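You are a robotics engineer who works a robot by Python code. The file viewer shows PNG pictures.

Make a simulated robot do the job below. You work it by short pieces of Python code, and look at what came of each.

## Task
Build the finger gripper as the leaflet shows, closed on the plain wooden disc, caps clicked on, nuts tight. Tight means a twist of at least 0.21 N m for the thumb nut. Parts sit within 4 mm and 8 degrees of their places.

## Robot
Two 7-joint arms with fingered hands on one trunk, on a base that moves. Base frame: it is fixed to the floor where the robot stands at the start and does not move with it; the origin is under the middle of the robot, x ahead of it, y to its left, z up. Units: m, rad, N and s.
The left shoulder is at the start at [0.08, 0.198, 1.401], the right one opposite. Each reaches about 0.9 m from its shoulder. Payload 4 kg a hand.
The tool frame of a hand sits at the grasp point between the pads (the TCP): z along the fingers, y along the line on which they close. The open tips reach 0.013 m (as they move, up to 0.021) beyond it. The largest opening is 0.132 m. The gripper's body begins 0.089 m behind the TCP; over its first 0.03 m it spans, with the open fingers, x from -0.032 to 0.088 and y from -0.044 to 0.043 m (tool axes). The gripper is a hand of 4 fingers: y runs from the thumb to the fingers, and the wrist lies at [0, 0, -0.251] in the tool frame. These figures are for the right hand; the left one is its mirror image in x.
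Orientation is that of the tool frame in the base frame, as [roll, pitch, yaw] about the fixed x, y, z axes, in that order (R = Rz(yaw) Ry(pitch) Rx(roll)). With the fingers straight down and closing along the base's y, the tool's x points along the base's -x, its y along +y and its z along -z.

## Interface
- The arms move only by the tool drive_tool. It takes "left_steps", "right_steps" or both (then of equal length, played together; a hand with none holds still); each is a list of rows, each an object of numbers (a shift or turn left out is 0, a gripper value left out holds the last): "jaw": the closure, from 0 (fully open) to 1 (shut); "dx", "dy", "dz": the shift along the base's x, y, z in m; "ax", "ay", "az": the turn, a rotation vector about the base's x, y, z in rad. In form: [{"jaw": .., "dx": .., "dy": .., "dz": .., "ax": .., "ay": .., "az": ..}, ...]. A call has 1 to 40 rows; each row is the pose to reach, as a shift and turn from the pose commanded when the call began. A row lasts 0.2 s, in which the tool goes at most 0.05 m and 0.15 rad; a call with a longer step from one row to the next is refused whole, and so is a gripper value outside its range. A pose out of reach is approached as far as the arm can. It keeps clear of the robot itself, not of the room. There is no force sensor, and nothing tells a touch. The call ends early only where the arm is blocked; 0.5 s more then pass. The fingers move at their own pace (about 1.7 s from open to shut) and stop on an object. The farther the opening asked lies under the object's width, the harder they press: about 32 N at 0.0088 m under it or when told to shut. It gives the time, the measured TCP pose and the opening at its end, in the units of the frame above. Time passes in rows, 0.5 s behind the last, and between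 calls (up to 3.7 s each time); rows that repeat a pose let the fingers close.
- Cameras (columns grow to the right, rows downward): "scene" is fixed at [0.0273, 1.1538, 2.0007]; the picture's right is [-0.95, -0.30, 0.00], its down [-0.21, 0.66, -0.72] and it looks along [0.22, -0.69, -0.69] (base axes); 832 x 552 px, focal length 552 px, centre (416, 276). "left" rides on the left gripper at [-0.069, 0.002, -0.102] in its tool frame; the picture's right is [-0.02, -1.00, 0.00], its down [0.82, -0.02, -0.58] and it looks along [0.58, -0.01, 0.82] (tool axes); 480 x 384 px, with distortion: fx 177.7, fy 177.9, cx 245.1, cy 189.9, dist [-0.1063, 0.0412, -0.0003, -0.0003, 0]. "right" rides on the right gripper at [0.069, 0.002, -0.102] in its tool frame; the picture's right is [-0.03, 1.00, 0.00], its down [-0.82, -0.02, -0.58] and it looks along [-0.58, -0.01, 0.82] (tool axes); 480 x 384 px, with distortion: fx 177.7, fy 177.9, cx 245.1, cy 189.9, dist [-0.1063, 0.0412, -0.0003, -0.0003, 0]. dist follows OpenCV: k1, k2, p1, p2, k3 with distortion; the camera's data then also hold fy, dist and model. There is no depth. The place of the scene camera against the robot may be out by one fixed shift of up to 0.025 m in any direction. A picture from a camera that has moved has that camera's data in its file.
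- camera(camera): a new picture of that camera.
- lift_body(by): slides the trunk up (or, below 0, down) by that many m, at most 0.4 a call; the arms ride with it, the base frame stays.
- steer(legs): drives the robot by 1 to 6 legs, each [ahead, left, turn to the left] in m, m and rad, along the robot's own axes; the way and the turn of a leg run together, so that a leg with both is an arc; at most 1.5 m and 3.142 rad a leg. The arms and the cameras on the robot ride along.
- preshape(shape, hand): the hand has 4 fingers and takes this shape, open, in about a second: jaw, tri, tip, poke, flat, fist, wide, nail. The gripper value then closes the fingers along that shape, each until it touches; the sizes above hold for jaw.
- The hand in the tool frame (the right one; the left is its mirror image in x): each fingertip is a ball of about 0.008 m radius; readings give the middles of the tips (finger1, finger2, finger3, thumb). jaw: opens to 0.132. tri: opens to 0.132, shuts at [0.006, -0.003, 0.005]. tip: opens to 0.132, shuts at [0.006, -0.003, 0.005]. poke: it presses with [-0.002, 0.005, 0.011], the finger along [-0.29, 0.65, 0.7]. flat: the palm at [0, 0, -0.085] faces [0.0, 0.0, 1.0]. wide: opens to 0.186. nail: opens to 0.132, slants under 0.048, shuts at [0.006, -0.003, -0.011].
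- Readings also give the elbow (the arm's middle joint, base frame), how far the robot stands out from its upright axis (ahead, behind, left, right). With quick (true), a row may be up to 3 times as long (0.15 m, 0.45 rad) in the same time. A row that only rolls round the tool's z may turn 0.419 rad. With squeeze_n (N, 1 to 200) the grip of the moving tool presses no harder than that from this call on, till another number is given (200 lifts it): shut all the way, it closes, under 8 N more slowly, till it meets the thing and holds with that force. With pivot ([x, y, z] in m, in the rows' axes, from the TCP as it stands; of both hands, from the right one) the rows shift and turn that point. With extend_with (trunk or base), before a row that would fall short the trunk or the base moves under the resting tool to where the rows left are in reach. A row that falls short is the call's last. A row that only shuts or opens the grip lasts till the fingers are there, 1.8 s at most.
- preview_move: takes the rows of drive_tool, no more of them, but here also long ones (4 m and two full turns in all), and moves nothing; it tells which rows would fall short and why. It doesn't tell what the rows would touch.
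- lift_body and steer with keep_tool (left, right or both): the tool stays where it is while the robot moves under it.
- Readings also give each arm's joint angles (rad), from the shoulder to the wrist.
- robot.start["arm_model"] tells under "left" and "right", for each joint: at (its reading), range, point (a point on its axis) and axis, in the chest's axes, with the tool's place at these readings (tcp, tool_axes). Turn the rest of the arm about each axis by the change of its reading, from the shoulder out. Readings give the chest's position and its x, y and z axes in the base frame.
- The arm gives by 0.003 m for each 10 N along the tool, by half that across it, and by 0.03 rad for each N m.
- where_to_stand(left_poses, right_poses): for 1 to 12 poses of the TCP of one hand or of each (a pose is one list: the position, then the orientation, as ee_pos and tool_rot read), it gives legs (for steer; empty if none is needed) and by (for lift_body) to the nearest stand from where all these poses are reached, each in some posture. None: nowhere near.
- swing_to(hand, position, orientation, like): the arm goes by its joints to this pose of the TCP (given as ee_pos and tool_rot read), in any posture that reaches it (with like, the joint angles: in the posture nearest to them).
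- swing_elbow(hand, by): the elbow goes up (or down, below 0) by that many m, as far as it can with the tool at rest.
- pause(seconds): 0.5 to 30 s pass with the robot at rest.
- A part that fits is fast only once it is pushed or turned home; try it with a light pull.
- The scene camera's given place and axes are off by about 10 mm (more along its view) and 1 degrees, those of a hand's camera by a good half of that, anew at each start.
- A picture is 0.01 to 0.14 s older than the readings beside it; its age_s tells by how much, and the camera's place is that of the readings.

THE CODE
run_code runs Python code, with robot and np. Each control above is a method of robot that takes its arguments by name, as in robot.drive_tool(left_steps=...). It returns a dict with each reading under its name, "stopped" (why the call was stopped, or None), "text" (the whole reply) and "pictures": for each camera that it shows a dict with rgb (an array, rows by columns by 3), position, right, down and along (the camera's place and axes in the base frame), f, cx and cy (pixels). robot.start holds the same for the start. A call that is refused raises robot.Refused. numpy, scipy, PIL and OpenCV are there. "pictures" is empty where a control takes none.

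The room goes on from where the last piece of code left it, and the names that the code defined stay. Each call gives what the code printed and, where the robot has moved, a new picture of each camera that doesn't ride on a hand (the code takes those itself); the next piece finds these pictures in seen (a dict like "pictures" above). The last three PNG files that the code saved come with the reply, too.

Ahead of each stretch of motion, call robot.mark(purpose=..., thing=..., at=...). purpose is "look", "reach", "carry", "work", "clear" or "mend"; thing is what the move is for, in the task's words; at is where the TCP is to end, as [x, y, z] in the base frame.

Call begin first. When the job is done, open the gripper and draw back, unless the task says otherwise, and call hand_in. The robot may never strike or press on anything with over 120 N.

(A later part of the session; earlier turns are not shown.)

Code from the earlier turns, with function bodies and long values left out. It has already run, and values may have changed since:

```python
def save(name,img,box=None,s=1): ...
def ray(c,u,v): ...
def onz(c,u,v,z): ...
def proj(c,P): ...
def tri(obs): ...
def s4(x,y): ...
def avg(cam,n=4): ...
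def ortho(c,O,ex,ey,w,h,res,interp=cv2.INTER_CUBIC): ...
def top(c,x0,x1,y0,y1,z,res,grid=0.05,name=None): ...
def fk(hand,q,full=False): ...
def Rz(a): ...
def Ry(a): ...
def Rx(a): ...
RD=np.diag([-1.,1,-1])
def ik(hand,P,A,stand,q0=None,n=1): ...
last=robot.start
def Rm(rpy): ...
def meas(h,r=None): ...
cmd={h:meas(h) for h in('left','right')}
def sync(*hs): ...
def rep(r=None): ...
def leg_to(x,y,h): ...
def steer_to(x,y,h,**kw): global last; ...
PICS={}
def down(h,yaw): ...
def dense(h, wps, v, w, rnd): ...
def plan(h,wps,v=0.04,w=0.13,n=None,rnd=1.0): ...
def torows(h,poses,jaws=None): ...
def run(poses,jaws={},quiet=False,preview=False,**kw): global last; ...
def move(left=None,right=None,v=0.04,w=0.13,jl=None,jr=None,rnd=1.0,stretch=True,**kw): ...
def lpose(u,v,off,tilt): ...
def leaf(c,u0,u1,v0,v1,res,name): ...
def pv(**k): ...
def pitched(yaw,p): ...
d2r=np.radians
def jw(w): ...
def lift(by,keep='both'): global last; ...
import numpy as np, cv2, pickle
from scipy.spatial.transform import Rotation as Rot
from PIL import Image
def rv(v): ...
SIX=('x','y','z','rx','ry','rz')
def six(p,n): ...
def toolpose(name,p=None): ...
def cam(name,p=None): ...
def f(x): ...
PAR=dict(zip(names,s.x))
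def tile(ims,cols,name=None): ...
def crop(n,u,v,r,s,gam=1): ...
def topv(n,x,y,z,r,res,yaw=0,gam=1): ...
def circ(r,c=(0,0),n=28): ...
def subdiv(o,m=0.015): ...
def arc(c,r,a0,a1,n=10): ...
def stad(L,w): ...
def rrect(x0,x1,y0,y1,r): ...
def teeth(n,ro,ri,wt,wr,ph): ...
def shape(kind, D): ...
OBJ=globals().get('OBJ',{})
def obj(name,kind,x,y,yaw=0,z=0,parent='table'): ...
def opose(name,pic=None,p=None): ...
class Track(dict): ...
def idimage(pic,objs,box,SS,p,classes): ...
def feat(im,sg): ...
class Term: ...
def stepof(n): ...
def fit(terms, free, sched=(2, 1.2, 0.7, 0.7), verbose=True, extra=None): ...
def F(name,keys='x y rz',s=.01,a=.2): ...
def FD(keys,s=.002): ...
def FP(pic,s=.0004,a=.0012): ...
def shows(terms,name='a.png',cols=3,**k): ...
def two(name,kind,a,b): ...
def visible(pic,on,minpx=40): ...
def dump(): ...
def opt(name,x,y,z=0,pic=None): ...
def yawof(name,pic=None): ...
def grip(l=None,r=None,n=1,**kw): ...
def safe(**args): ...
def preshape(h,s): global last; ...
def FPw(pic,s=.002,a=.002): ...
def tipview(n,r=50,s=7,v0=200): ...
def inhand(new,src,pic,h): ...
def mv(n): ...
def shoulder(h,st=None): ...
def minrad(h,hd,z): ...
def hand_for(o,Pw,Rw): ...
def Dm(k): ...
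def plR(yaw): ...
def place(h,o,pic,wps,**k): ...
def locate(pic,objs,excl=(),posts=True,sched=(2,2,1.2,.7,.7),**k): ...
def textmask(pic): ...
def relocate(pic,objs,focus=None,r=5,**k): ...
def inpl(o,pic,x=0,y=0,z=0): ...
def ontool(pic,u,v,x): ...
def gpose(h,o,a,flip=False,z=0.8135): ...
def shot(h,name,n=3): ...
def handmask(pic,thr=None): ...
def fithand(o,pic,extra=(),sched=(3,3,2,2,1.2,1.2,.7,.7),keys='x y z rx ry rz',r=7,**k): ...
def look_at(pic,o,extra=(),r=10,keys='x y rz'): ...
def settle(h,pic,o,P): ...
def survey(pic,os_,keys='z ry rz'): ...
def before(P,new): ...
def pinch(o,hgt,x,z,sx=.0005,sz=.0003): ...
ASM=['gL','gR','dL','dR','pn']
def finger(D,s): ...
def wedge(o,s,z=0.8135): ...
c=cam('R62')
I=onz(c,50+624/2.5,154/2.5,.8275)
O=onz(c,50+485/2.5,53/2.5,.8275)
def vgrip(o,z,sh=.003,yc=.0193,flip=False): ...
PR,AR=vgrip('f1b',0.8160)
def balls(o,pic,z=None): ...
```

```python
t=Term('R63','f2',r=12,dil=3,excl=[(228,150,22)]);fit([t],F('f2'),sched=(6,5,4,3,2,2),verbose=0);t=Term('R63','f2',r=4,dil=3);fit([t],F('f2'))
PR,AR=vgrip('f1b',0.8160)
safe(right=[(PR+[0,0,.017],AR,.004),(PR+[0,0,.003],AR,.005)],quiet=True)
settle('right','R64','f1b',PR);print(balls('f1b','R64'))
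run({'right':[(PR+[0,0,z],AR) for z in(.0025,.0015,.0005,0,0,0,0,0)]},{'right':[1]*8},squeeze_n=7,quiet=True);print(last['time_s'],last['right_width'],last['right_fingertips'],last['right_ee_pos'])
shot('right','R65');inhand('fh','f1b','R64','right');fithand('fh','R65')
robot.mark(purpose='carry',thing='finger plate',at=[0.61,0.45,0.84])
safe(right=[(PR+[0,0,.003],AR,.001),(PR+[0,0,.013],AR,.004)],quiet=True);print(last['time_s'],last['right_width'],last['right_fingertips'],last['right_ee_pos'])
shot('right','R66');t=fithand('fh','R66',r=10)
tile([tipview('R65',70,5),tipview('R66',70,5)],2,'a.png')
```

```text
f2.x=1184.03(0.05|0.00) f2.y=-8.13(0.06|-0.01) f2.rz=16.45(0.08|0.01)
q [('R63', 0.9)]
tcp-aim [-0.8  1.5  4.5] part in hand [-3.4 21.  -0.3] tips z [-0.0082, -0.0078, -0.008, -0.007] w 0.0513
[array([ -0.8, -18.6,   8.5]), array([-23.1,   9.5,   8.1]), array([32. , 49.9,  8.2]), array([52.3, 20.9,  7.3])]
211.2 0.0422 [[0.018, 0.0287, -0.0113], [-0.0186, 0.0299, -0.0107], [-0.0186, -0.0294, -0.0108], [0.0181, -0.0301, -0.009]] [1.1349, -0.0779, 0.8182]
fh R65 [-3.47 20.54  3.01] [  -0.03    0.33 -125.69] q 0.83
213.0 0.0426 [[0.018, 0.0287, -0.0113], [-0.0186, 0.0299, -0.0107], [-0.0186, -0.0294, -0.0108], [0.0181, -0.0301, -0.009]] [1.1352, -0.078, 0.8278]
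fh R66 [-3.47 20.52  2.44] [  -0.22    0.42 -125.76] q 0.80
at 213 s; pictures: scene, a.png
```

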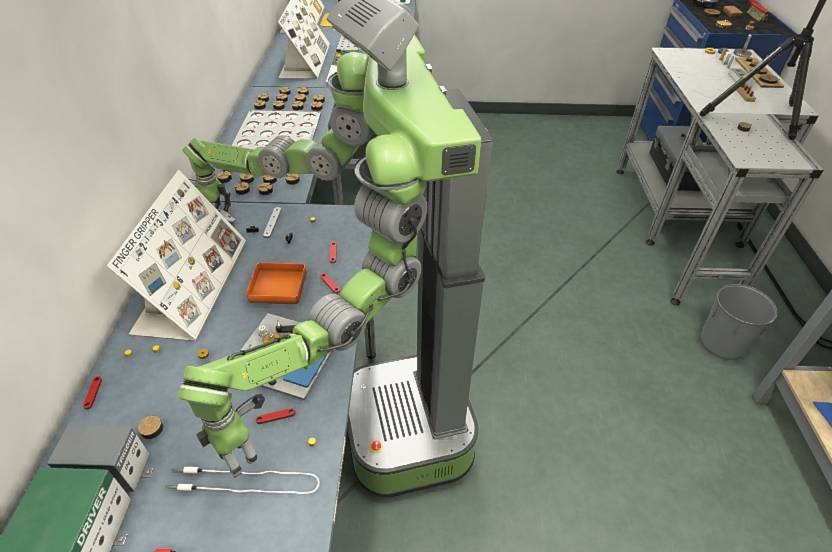

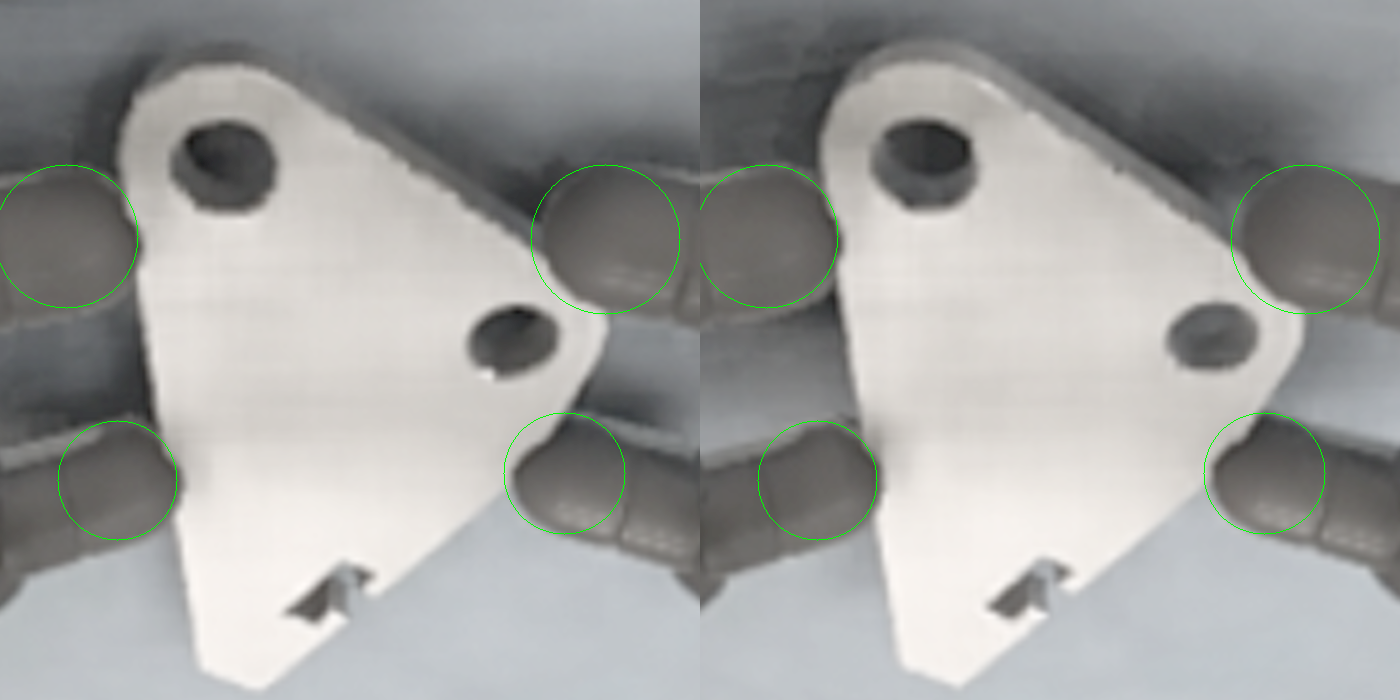

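```python
shot('scene','S67');shot('right','R67');shot('left','L67')
Image.fromarray(PICS['S67']['rgb']).resize((1664,1104),Image.BICUBIC).save('a.png')
tile([cv2.resize(PICS[n]['rgb'],None,fx=1.6,fy=1.6,interpolation=cv2.INTER_CUBIC) for n in('L67','R67')],2,'b.png')
print(cmd, {k:round(v*1e3,2) for k,v in PAR.items() if k[0]=='#'})
```

```text
{'left': (array([0.56, 0.72, 0.93]), array([[ 0.5  ,  0.866,  0.   ],
       [ 0.866, -0.5  ,  0.   ],
       [ 0.   ,  0.   , -1.   ]])), 'right': (array([ 1.1376, -0.0774,  0.829 ]), array([[ 0.9895,  0.1447,  0.    ],
       [ 0.1447, -0.9895,  0.    ],
       [ 0.    ,  0.    , -1.    ]]))} {'#L': 75.24, '#t': 7.18, '#g.w': 19.43, '#g.ro': 25.89, '#g.ri': 21.43, '#g.wt': 0.8, '#g.wr': 3.6, '#g.ph': 1.56, '#g.hub': 8.43, '#g.hh': 15.18, '#g.hole': 5.56, '#pin.r': 5.02, '#pin.h': 22.65, '#pin.r2': 2.72, '#pin.h2': 29.81, '#d.w': 20.07, '#d.hub': 8.35, '#r.w': 19.32, '#r.hole': 5.25, '#r.t': 7.58, '#b.L': 78.25, '#b.w': 23.45, '#b.r': 8.0, '#b.t': 7.75, '#b.hole': 3.61, '#a': 24.58, '#b': 64.15, '#cap.r': 8.2, '#cap.h': 10.69, '#nut.r': 13.36, '#nut.h': 13.42, '#nut.hole': 3.5, '#p.ro': 14.0, '#p.ri': 9.64, '#p.t': 7.02, '#p.r': 8.95, '#p.h': 25.34, '#p.hole': 4.34, '#disc.r': 25.22, '#disc.h': 19.36, '#pl.t': 10.0, '#pl.w': 109.59, '#pl.x0': -164.91, '#pl.x1': 64.31, '#bl.w': 80.76, '#bl.x0': -161.51, '#bl.x1': -88.48, '#bl.h': 6.61, '#rec.x': -122.28, '#rec.r': 27.86, '#rec.d': 2.76, '#post.r': 5.15, '#post.h': 25.05, '#post.r2': 2.21, '#post.h2': 31.51, '#post.h3': 37.91, '#pp.x': 34.28, '#pp.y': -38.12, '#pp.r': 4.08, '#pp.h': 29.49, '#p.wt': 1.27, '#p.wr': 2.89, '#f.r': 10.82, '#f.d': 39.7, '#f.in': 16.23, '#f.v0': 15.27, '#f.tip': 79.91, '#f.tw': 12.11, '#f.sv': 51.66, '#f.nk': 7.08, '#f.lip': 3.41, '#f.hd': 6.01, '#f.hw':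 16.19, '#f.hole': 5.52, '#f.t': 7.2}
at 213 s; pictures: a.png, b.png
```

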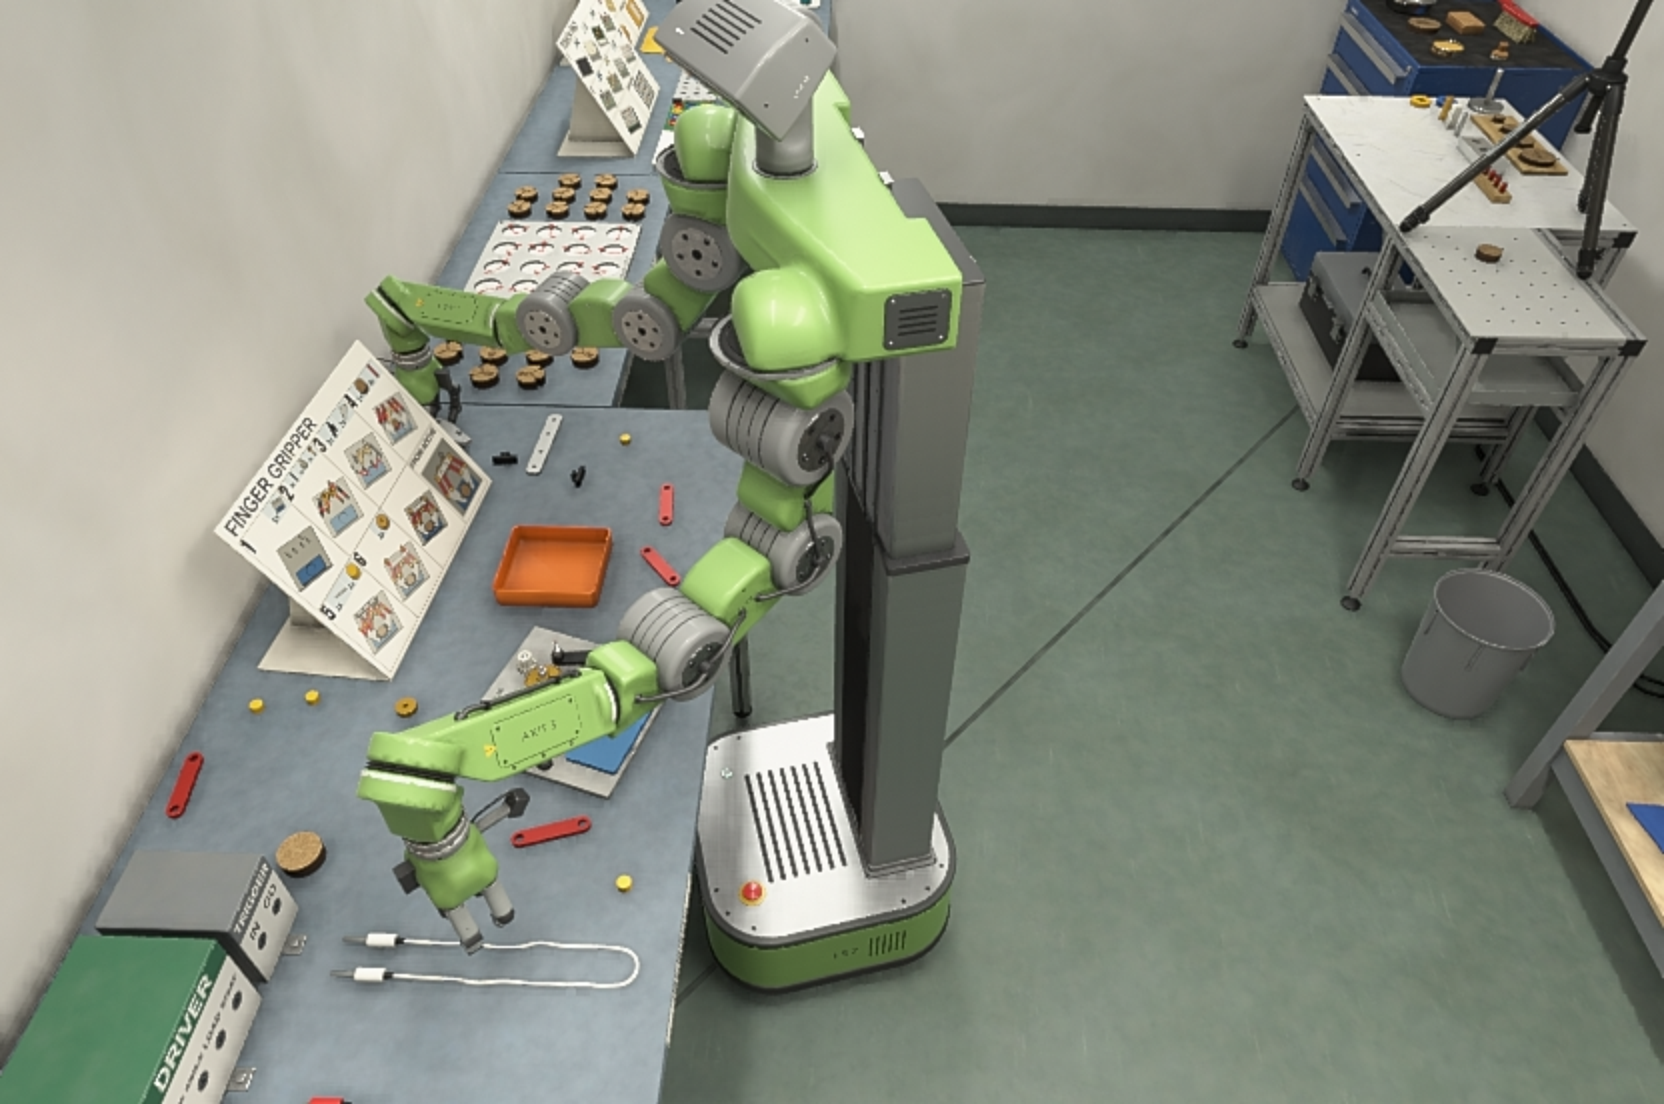

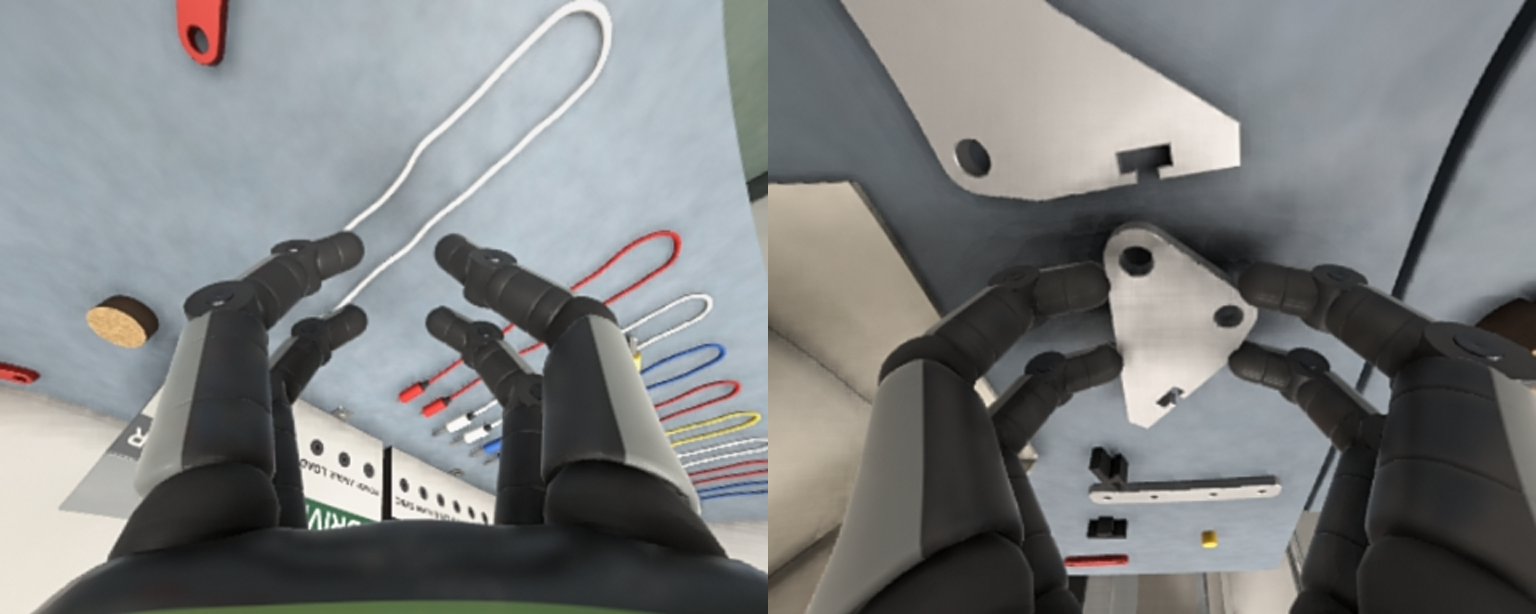

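```python
t=fithand('fh','R67');t.show()
print(last['text'])
```

```text
fh R67 [-3.49 20.52  2.42] [  -0.17    0.32 -125.75] q 0.80
time_s: 213.0
left_ee_pos: [0.5598, 0.7175, 0.9314]
left_tool_rot: [3.138, 0.001, 1.044]
left_width: 0.0278
left_shape: tip
left_fingertips: [[-0.018, 0.0221, 0.0046], [0.0174, 0.022, 0.005], [0.018, -0.0217, 0.0052], [-0.0174, -0.0224, 0.005]]
left_joint angles: [0.581, 0.024, 1.101, 0.817, 1.009, -2.522, -0.66]
left_elbow: [0.4307, 0.4449, 1.1078]
right_ee_pos: [1.1352, -0.078, 0.8278]
right_tool_rot: [-3.141, -0.001, 0.153]
right_width: 0.0426
right_shape: nail
right_fingertips: [[0.018, 0.0287, -0.0113], [-0.0186, 0.0299, -0.0107], [-0.0186, -0.0294, -0.0108], [0.0181, -0.0301, -0.009]]
right_joint angles: [0.62, 0.614, 0.508, 0.382, 2.574, 1.815, -2.354]
right_elbow: [0.8289, -0.0606, 1.1368]
right joints allow a turn about the tool's z of: [5.411, -0.698]
trunk travel left (down, up): [-0.728, 0.112]
robot x, y, heading: [0.3925, 0.0784, 0.555]
stands out: [0.634, 0.275, 0.521, 0.607]
chest position: [0.3995, 0.083, 1.3142]
chest axes: [[0.8494, 0.5277, -0.0027], [-0.5277, 0.8494, 0.0004], [0.0025, 0.0011, 1.0]]
at 213 s; pictures: none, as the robot has not moved
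```

```python
def topl(P):
    t,R=opose('pl');return (np.array(P)-t)@R*1e3
def frpl(x,y,z): return opt('pl',x*1e-3,y*1e-3,z*1e-3)
L=Dm('L')
for o in('gL','dL','gR','dR'): print(o,np.round(topl(opt(o,L,0,0)),1))
Pw=opt('gL',L,0,0.0072);Rw=plR(np.pi/2)
P,A=hand_for('fh',Pw,Rw);print(P,topl(P))
for b in last['right_fingertips']:
    k=np.array(b)+[0,np.sign(b[1])*.019,-.010]
    print(np.round(topl(P+A@np.array(b)),1),np.round(topl(P+A@k),1))
S=shoulder('right');print(S,np.linalg.norm((P-S)[:2]))
Ph=P+[0,0,.030]
W=[([1.125,-.08,.87],down('right',d2r(188)),.02),([1.04,-.085,.915],down('right',d2r(188)),.035),([.95,-.04,.925],down('right',d2r(190))),([.912,.10,.925],down('right',d2r(196))),([.82,.245,.925],down('right',d2r(205))),(Ph+[.01,-.015,.025],A),(Ph,A,.02)]
for w in W: print(np.round(w[0],3),np.linalg.norm((np.array(w[0])-S)[:2]))
print(pv(right=W,v=.035))
```

```text
gL [-69.9  52.2   0. ]
dL [-69.2  93.6   0. ]
gR [-69.2 -54.1   0. ]
dR [-68.9 -94.4   0. ]
[0.6108 0.4471 0.8358] [-84.7738  66.8257   4.9067]
[-53.4  54.   16. ] [-42.2  38.5  25.9]
[-82.4  31.6  15.4] [-71.2  16.2  25.3]
[-117.    79.8   15.9] [-128.1   95.1   26. ]
[-87.6 101.8  14.1] [-98.7 117.1  24.2]
[ 0.5668 -0.0437  0.    ] 0.4927422200831116
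[ 1.125 -0.08   0.87 ] 0.5593506949880416
[ 1.04  -0.085  0.915] 0.47497000876323375
[ 0.95  -0.04   0.925] 0.3831912953967276
[0.912 0.1   0.925] 0.37390019632266513
[0.82  0.245 0.925] 0.3840035004000396
[0.621 0.432 0.891] 0.47882807748895306
[0.611 0.447 0.866] 0.4927422200831116
every row is in reach
at 213 s; pictures: scene
```

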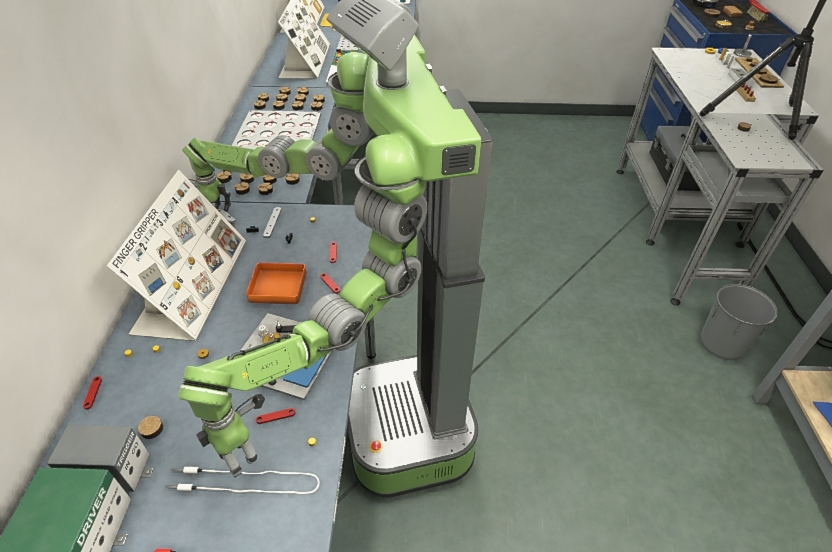

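```python
robot.mark(purpose='carry',thing='finger plate',at=[float(x) for x in P])
r=safe(right=W,v=.035,rnd=2.0)
shot('right','R68');t=fithand('fh','R68')
Image.fromarray(cv2.resize(PICS['R68']['rgb'],None,fx=3,fy=3,interpolation=cv2.INTER_CUBIC)).save('a.png')
```

```text
t 219.2 stopped None base [0.3925, 0.0784, 0.555] chest z 1.3155
  left [0.5587 0.7191 0.9299] rot [3.138, 0.002, 1.044] w 0.0278 err mm [-1.3 -0.9 -0.1] deg [-0.2  -0.12 -0.18] q [0.579, 0.024, 1.101, 0.817, 1.007, -2.522, -0.658]
  right [0.6073 0.4479 0.8664] rot [-3.135, 0.0, 0.598] w 0.0411 err mm [-3.5  0.8  0.6] deg [-0.02  0.05 -0.09] q [-0.934, 0.136, 0.857, 0.799, 2.346, 2.236, -1.478]
fh R68 [-2.18 20.46 -1.98] [   0.95   -1.52 -125.81] q 0.20
at 219 s; pictures: scene, a.png
```

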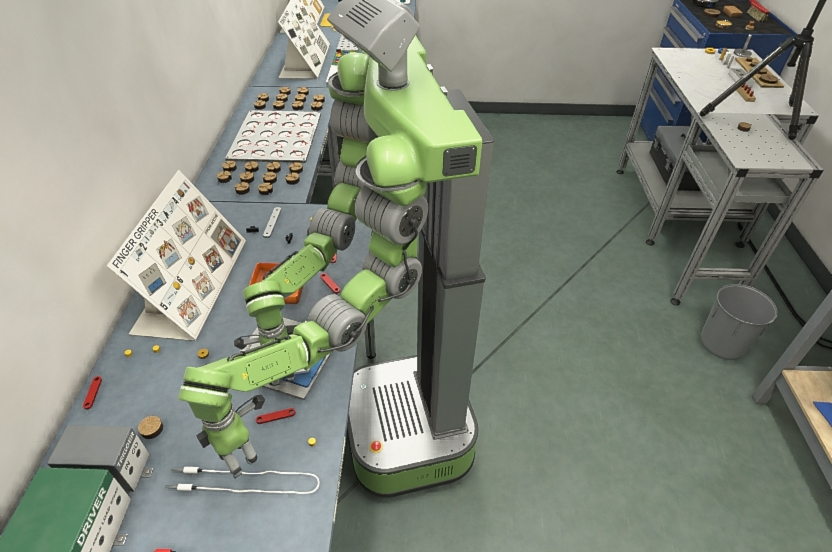

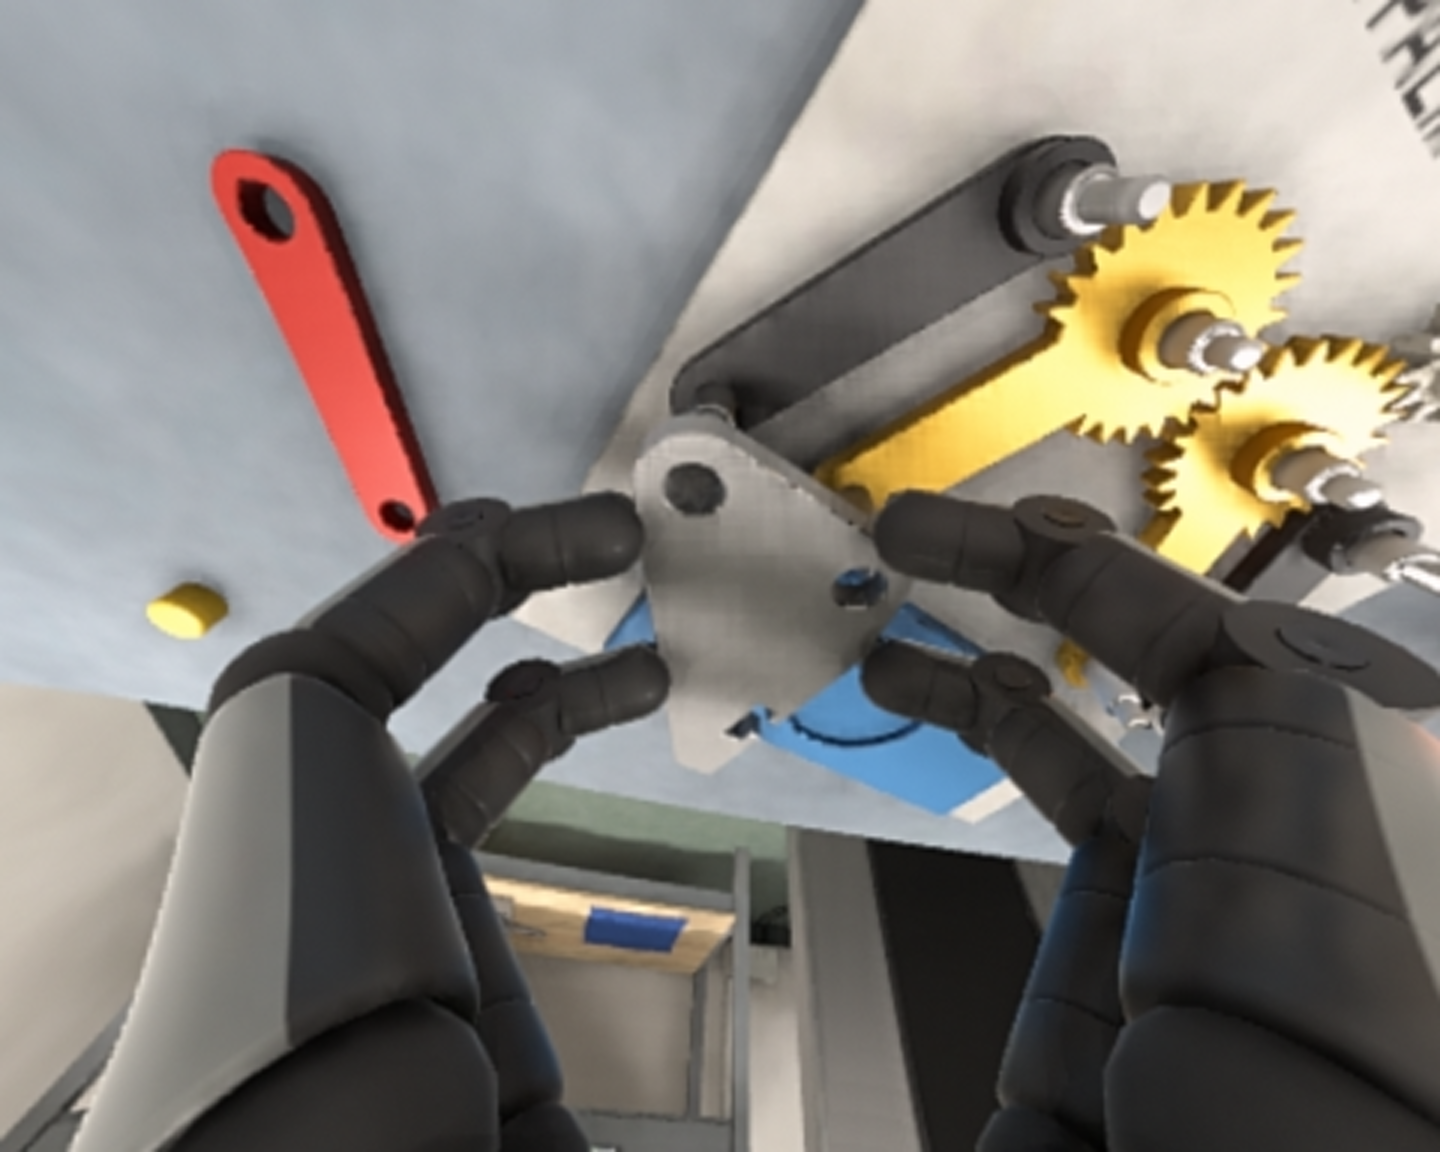

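```python
for k,v in zip(SIX,[-.00349,.02052,.00242,0,0,d2r(-125.75)]):PAR['fh.'+k]=v
T=locate('R68',ASM+['fh'])
t=fithand('fh','R68',extra=['pl']+ASM,sched=(2,2,1.2,1.2,1.2,.7,.7,.7))
print(last['right_fingertips'])
tile([crop('R67',255,200,65,6,.7),crop('R68',255,200,65,6,.7)],2,'a.png');tile([t.show(S=7),T[1].show(S=4)],2,'b.png')
print(inpl('fh','R68'),inpl('fh','R68',Dm('f.d')))
```

```text
R68 corr [ 0.2  1.1 -1.2  1.3  1.8  0.8] [0.6, 0.53]
fh R68 [-3.05 20.5  -0.9 ] [  -4.07   -2.62 -126.65] q 0.54
[[0.0183, 0.0284, -0.0106], [-0.0182, 0.0285, -0.0114], [-0.0183, -0.0283, -0.0109], [0.0174, -0.0281, -0.0093]]
(array([-73.68,  53.79,  33.18]), array([-3.73, -2.99, 89.04])) (array([-73.01,  93.43,  35.25]), array([-3.73, -2.99, 89.04]))
at 219 s; pictures: a.png, b.png
```

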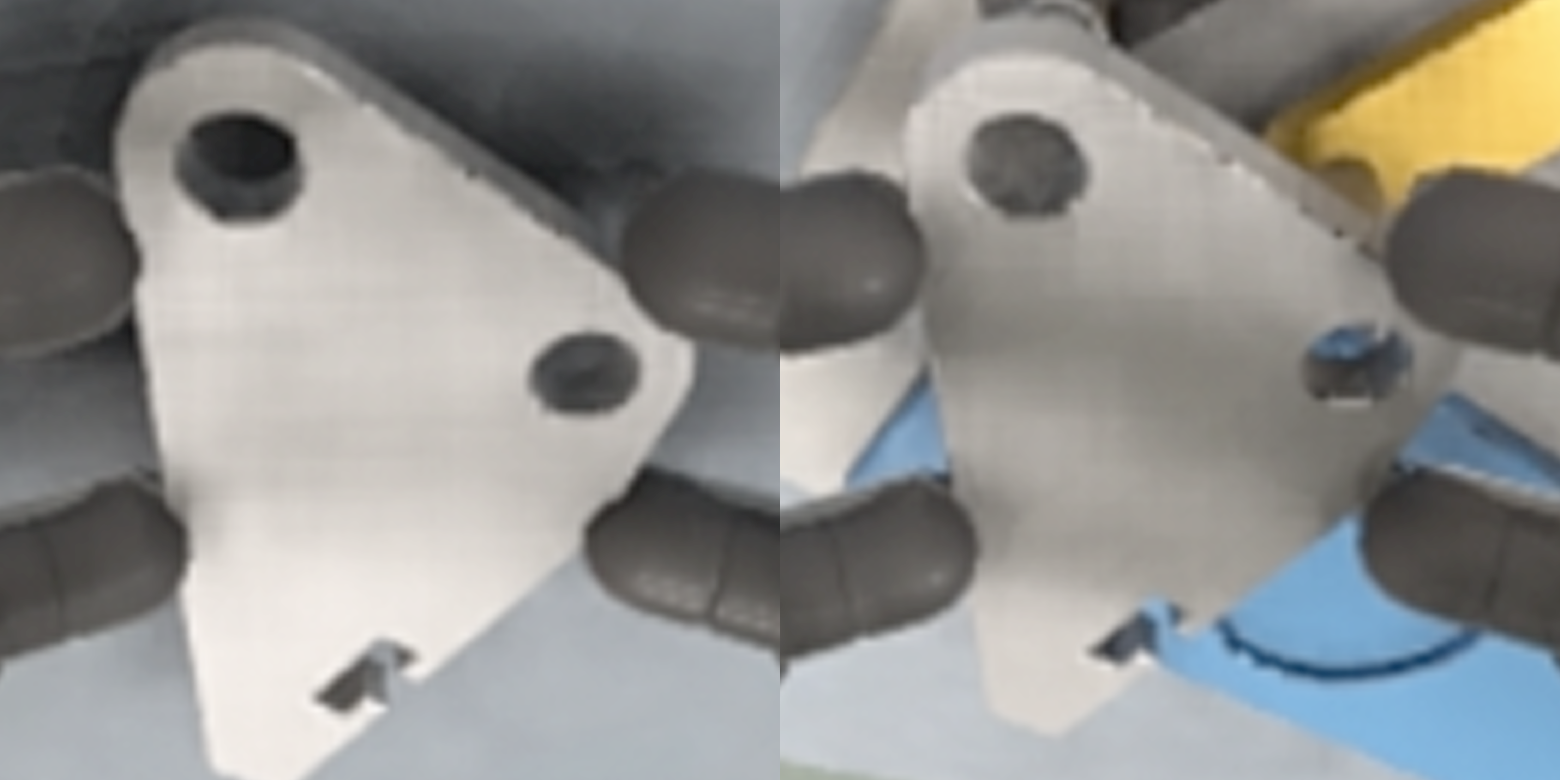

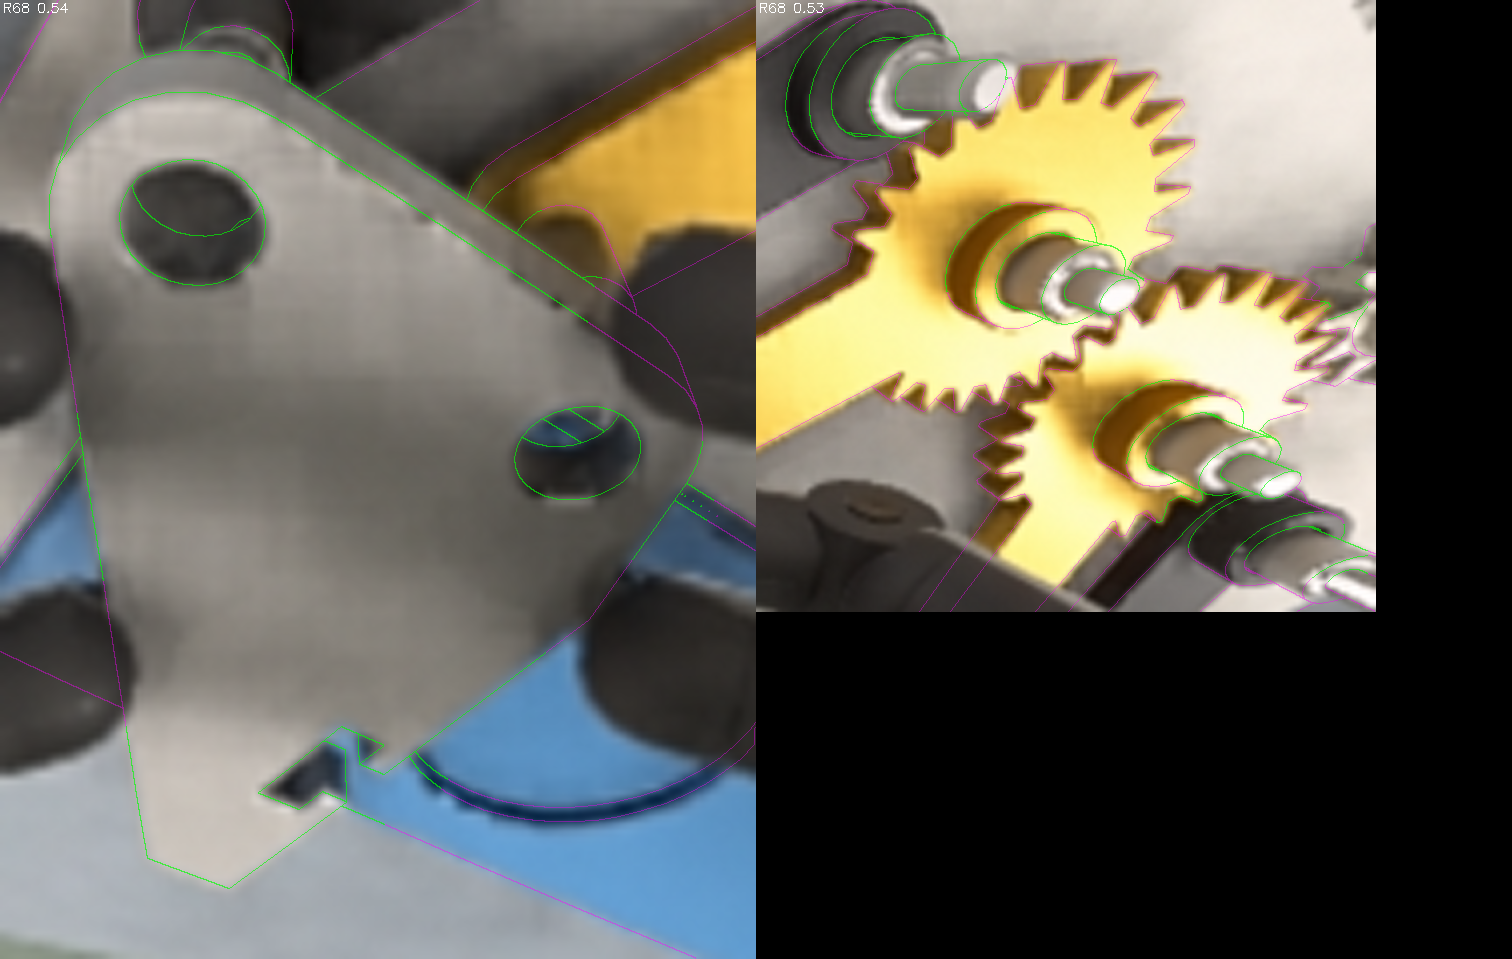

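```python
t=Term('R68',['pl']+ASM+['fh'],focus=['gL','dL'],r=4,dil=3);fit([t],{**F('gL','rz'),**F('dL','rz')},sched=(1.5,1.2,.7,.7))
for o in('gL','dL'): print(o,np.round(topl(opt(o,L,0,0)),1))
pi_=topl(opt('gL',L,0,0));po=topl(opt('dL',L,0,0));ya=np.arctan2(*(po-pi_)[1::-1]);print(np.degrees(ya),np.linalg.norm(po-pi_))
Rw=plR(ya)@Ry(d2r(-3))
robot.mark(purpose='carry',thing='finger plate',at=[float(x) for x in hand_for('fh',frpl(pi_[0],pi_[1],10),Rw)[0]])
place('right','fh','R68',[(frpl(pi_[0],pi_[1]+.3,32.5),Rw,.004),(frpl(pi_[0],pi_[1]+.3,25.5),Rw,.004)])
shot('right','R69');T=locate('R69',ASM+['fh'])
t=fithand('fh','R69',extra=['pl']+ASM,sched=(2,2,1.2,1.2,1.2,.7,.7,.7))
print(inpl('fh','R69'),inpl('fh','R69',Dm('f.d')))
tile([crop('R69',255,190,65,6,.7),t.show(S=6)],2,'a.png')
```

```text
gL.rz=158.45(0.11|0.03) dL.rz=156.68(0.13|0.01)
q [('R68', 0.68)]
gL [-70.   52.1   0. ]
dL [-69.1  93.9   0. ]
88.77031935550606 41.86647981796884
t 221.1 stopped None base [0.3925, 0.0784, 0.555] chest z 1.3154
  left [0.5586 0.7192 0.9299] rot [3.138, 0.002, 1.044] w 0.0278 err mm [-1.4 -0.8 -0.1] deg [-0.2  -0.12 -0.18] q [0.579, 0.024, 1.1, 0.817, 1.007, -2.522, -0.658]
  right [0.6127 0.4461 0.8587] rot [-3.093, 0.049, 0.605] w 0.0411 err mm [ 1.4 -1.4  0.2] deg [ 0.16 -0.15  0.37] q [-0.89, 0.134, 0.834, 0.81, 2.426, 2.213, -1.499]
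R69 corr [-0.5  1.2 -1.5  1.2 -0.8 -0.3] [0.51, 0.47]
fh R69 [-3.02 20.34 -0.76] [  -4.15   -2.08 -126.63] q 0.51
(array([-69.1 ,  52.42,  24.39]), array([-0.27, -2.7 , 89.19])) (array([-68.54,  92.07,  26.26]), array([-0.27, -2.7 , 89.19]))
at 221 s; pictures: scene, a.png
```

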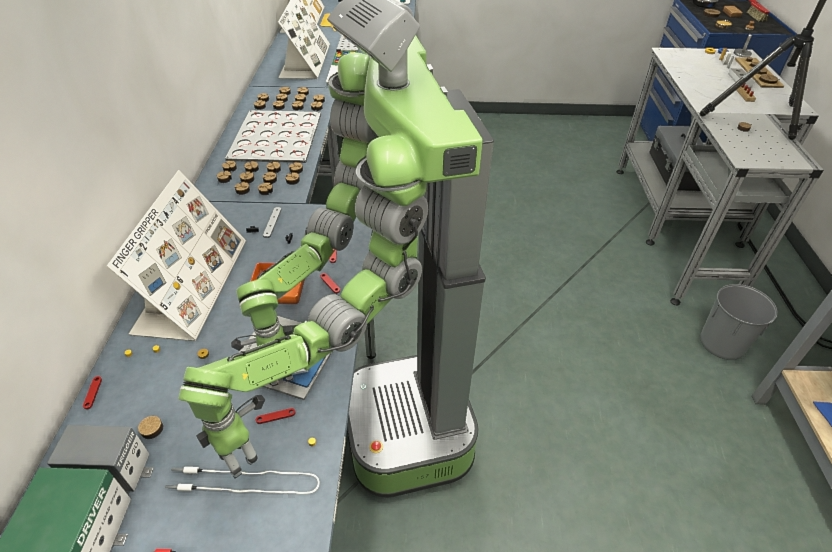

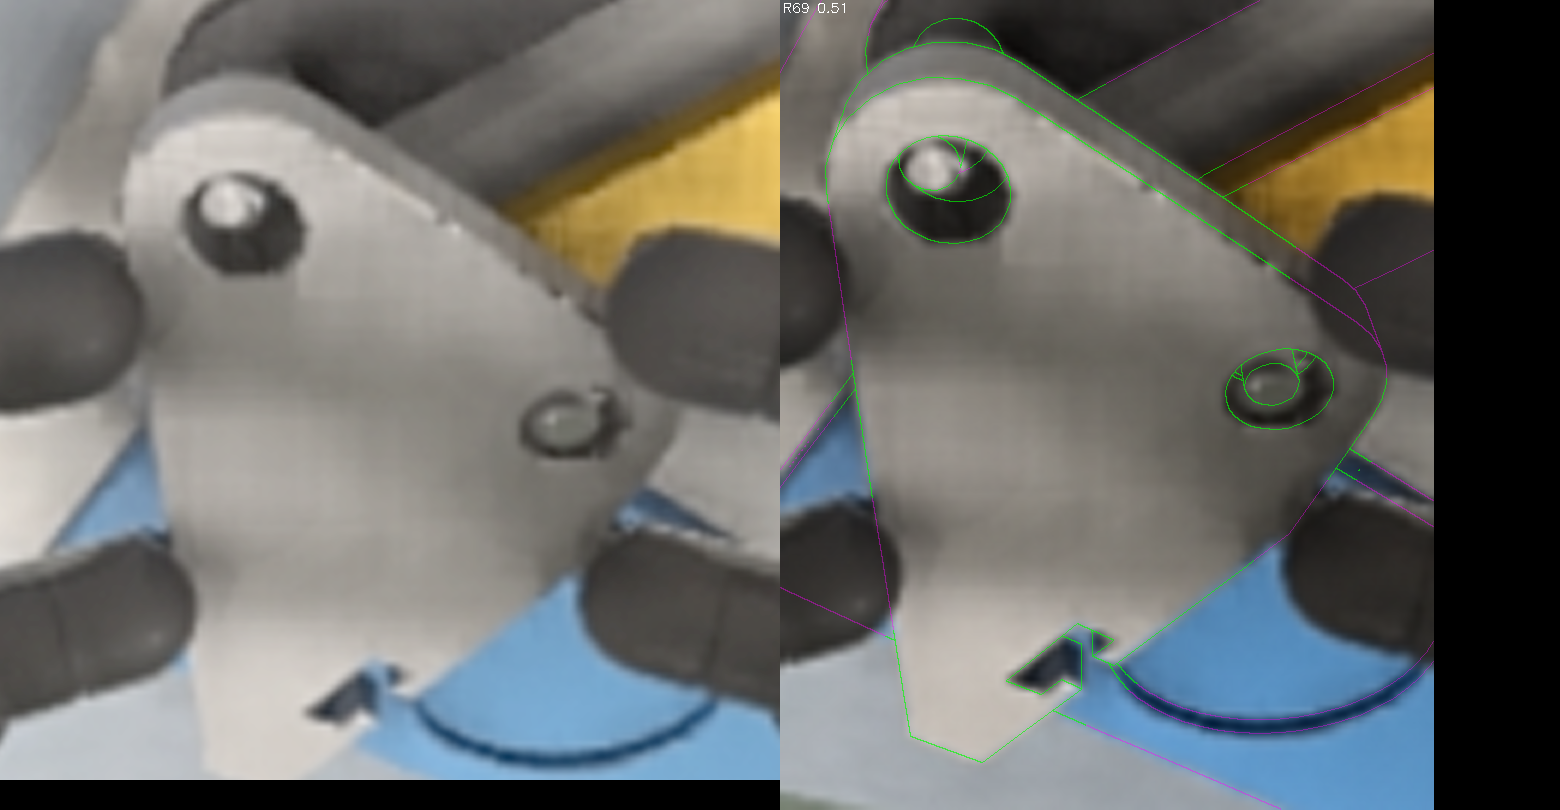

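```python
R5=plR(ya)@Ry(d2r(-4.5));R1=plR(d2r(89.7))@Ry(d2r(-1.5))
place('right','fh','R69',[(frpl(-69.8,52.2,20),R5,.003),(frpl(-69.2,54.1,19),R5,.0012),(frpl(-69.2,54.0,14),R1,.002)])
shot('right','R70');T=locate('R70',ASM+['fh'])
t=fithand('fh','R70',extra=['pl']+ASM,sched=(3,2,2,1.2,1.2,.7,.7,.7))
print(inpl('fh','R70'),inpl('fh','R70',Dm('f.d')))
tile([crop('R70',255,190,65,6,.7),t.show(S=6)],2,'a.png')
```

```text
t 223.2 stopped None base [0.3925, 0.0784, 0.555] chest z 1.3155
  left [0.5585 0.7192 0.9299] rot [3.138, 0.002, 1.044] w 0.0278 err mm [-1.5 -0.8 -0.1] deg [-0.2  -0.12 -0.18] q [0.579, 0.024, 1.101, 0.817, 1.007, -2.522, -0.658]
  right [0.6133 0.4487 0.8469] rot [-3.108, 0.066, 0.611] w 0.0406 err mm [ 1.3 -0.1  0.3] deg [-0.14  0.04 -0.1 ] q [-0.888, 0.18, 0.787, 0.771, 2.443, 2.189, -1.494]
R70 corr [-0.3  0.8 -0.5  2.9 -0.7  0.3] [0.31, 0.33]
fh R70 [-2.61 20.15 -1.84] [  -2.11    0.61 -126.27] q 0.43
(array([-68.73,  54.6 ,  12.78]), array([ 2.04,  1.12, 90.17])) (array([-68.84,  94.3 ,  12.01]), array([ 2.04,  1.12, 90.17]))
at 223 s; pictures: scene, a.png
```

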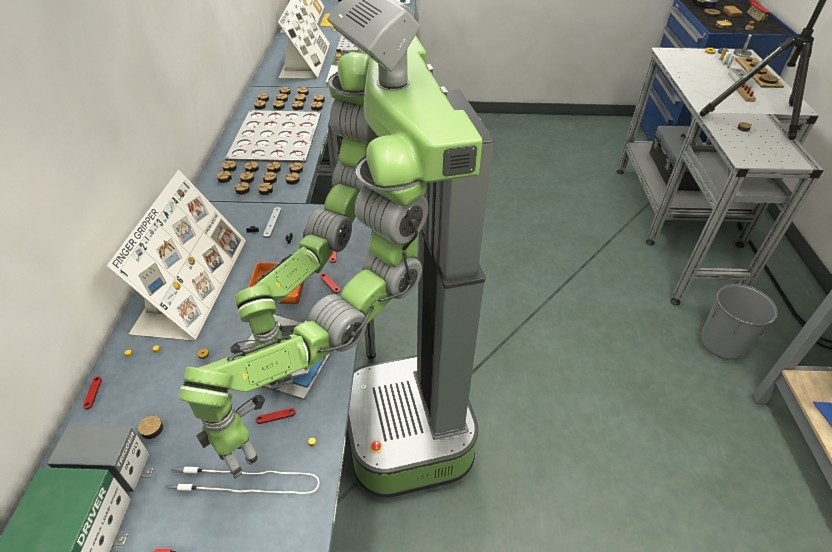

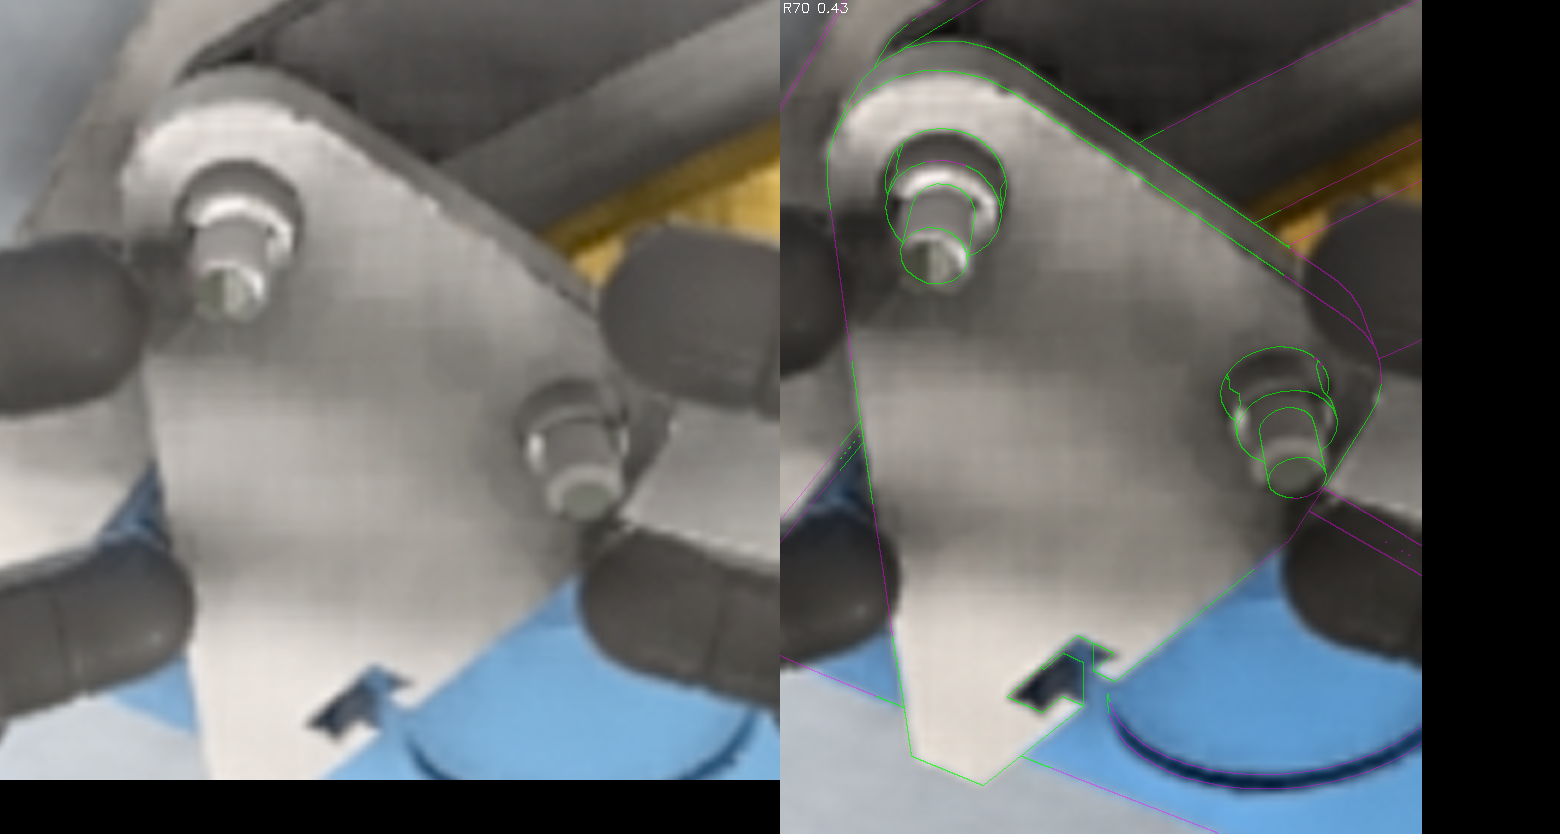

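```python
P,A=cmd['right']
safe(right=[(P+[-.0005,-.0003,-.003],A,.003)],quiet=True)
robot.mark(purpose='clear',thing='finger plate',at=[float(x) for x in P+[0,0,.06]])
grip(r=jw(.054),n=2,quiet=True)
P,A=cmd['right']
safe(right=[(P+[0,0,.03],A,.02),(P+[0.02,-0.02,.06],down('right',d2r(200)),.03)])
shot('right','R71')
obj('fL','fL',-.069,.0543,d2r(90),.0072,'pl');ASM.append('fL')
PAR['gL.rz']=d2r(156.8)
T=locate('R71',ASM)
t=Term('R71',['pl']+ASM,focus=['gL','dL','gR','dR','fL'],r=4,dil=3);fit([t],{**F('gL','rz'),**F('dL','rz'),**F('gR','rz'),**F('dR','rz'),**F('fL','x y z rx ry rz')},sched=(2,1.5,1.2,.7,.7))
for o in('gL','dL','gR','dR'): print(o,np.round(topl(opt(o,L,0,0)),1))
tile([t.show(S=5)],1,'a.png')
```

```text
t 227.2 stopped None base [0.3925, 0.0784, 0.555] chest z 1.3155
  left [0.5586 0.7192 0.9299] rot [3.138, 0.002, 1.044] w 0.0278 err mm [-1.4 -0.8 -0.1] deg [-0.2  -0.12 -0.18] q [0.579, 0.026, 1.1, 0.817, 1.007, -2.522, -0.66]
  right [0.6312 0.426  0.9052] rot [3.139, 0.004, 0.343] w 0.0528 err mm [-0.3 -2.5  1.6] deg [-0.22  0.17 -0.35] q [-0.88, 0.049, 1.002, 0.84, 2.215, 2.428, -1.407]
R71 corr [ 0.9  2.2 -1.5  2.3 -0.1 -2.1] [0.68, 0.68]
gL.rz=156.88(0.19|0.00) dL.rz=157.12(0.35|-0.01) gR.rz=202.94(0.26|0.02) dR.rz=203.93(1.69|0.22) fL.x=-69.28(0.48|-0.12) fL.y=54.01(0.29|-0.03) fL.z=8.31(1.01|-0.22) fL.rx=0.16(0.72|0.02) fL.ry=-0.82(0.80|-0.02) fL.rz=90.00(0.41|0.03)
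q [('R71', 0.74)]
gL [-69.2  54.    0. ]
dL [-69.3  93.4   0. ]
gR [-69.3 -53.8   0. ]
dR [-68.8 -94.7   0. ]
at 227 s; pictures: scene, a.png
```

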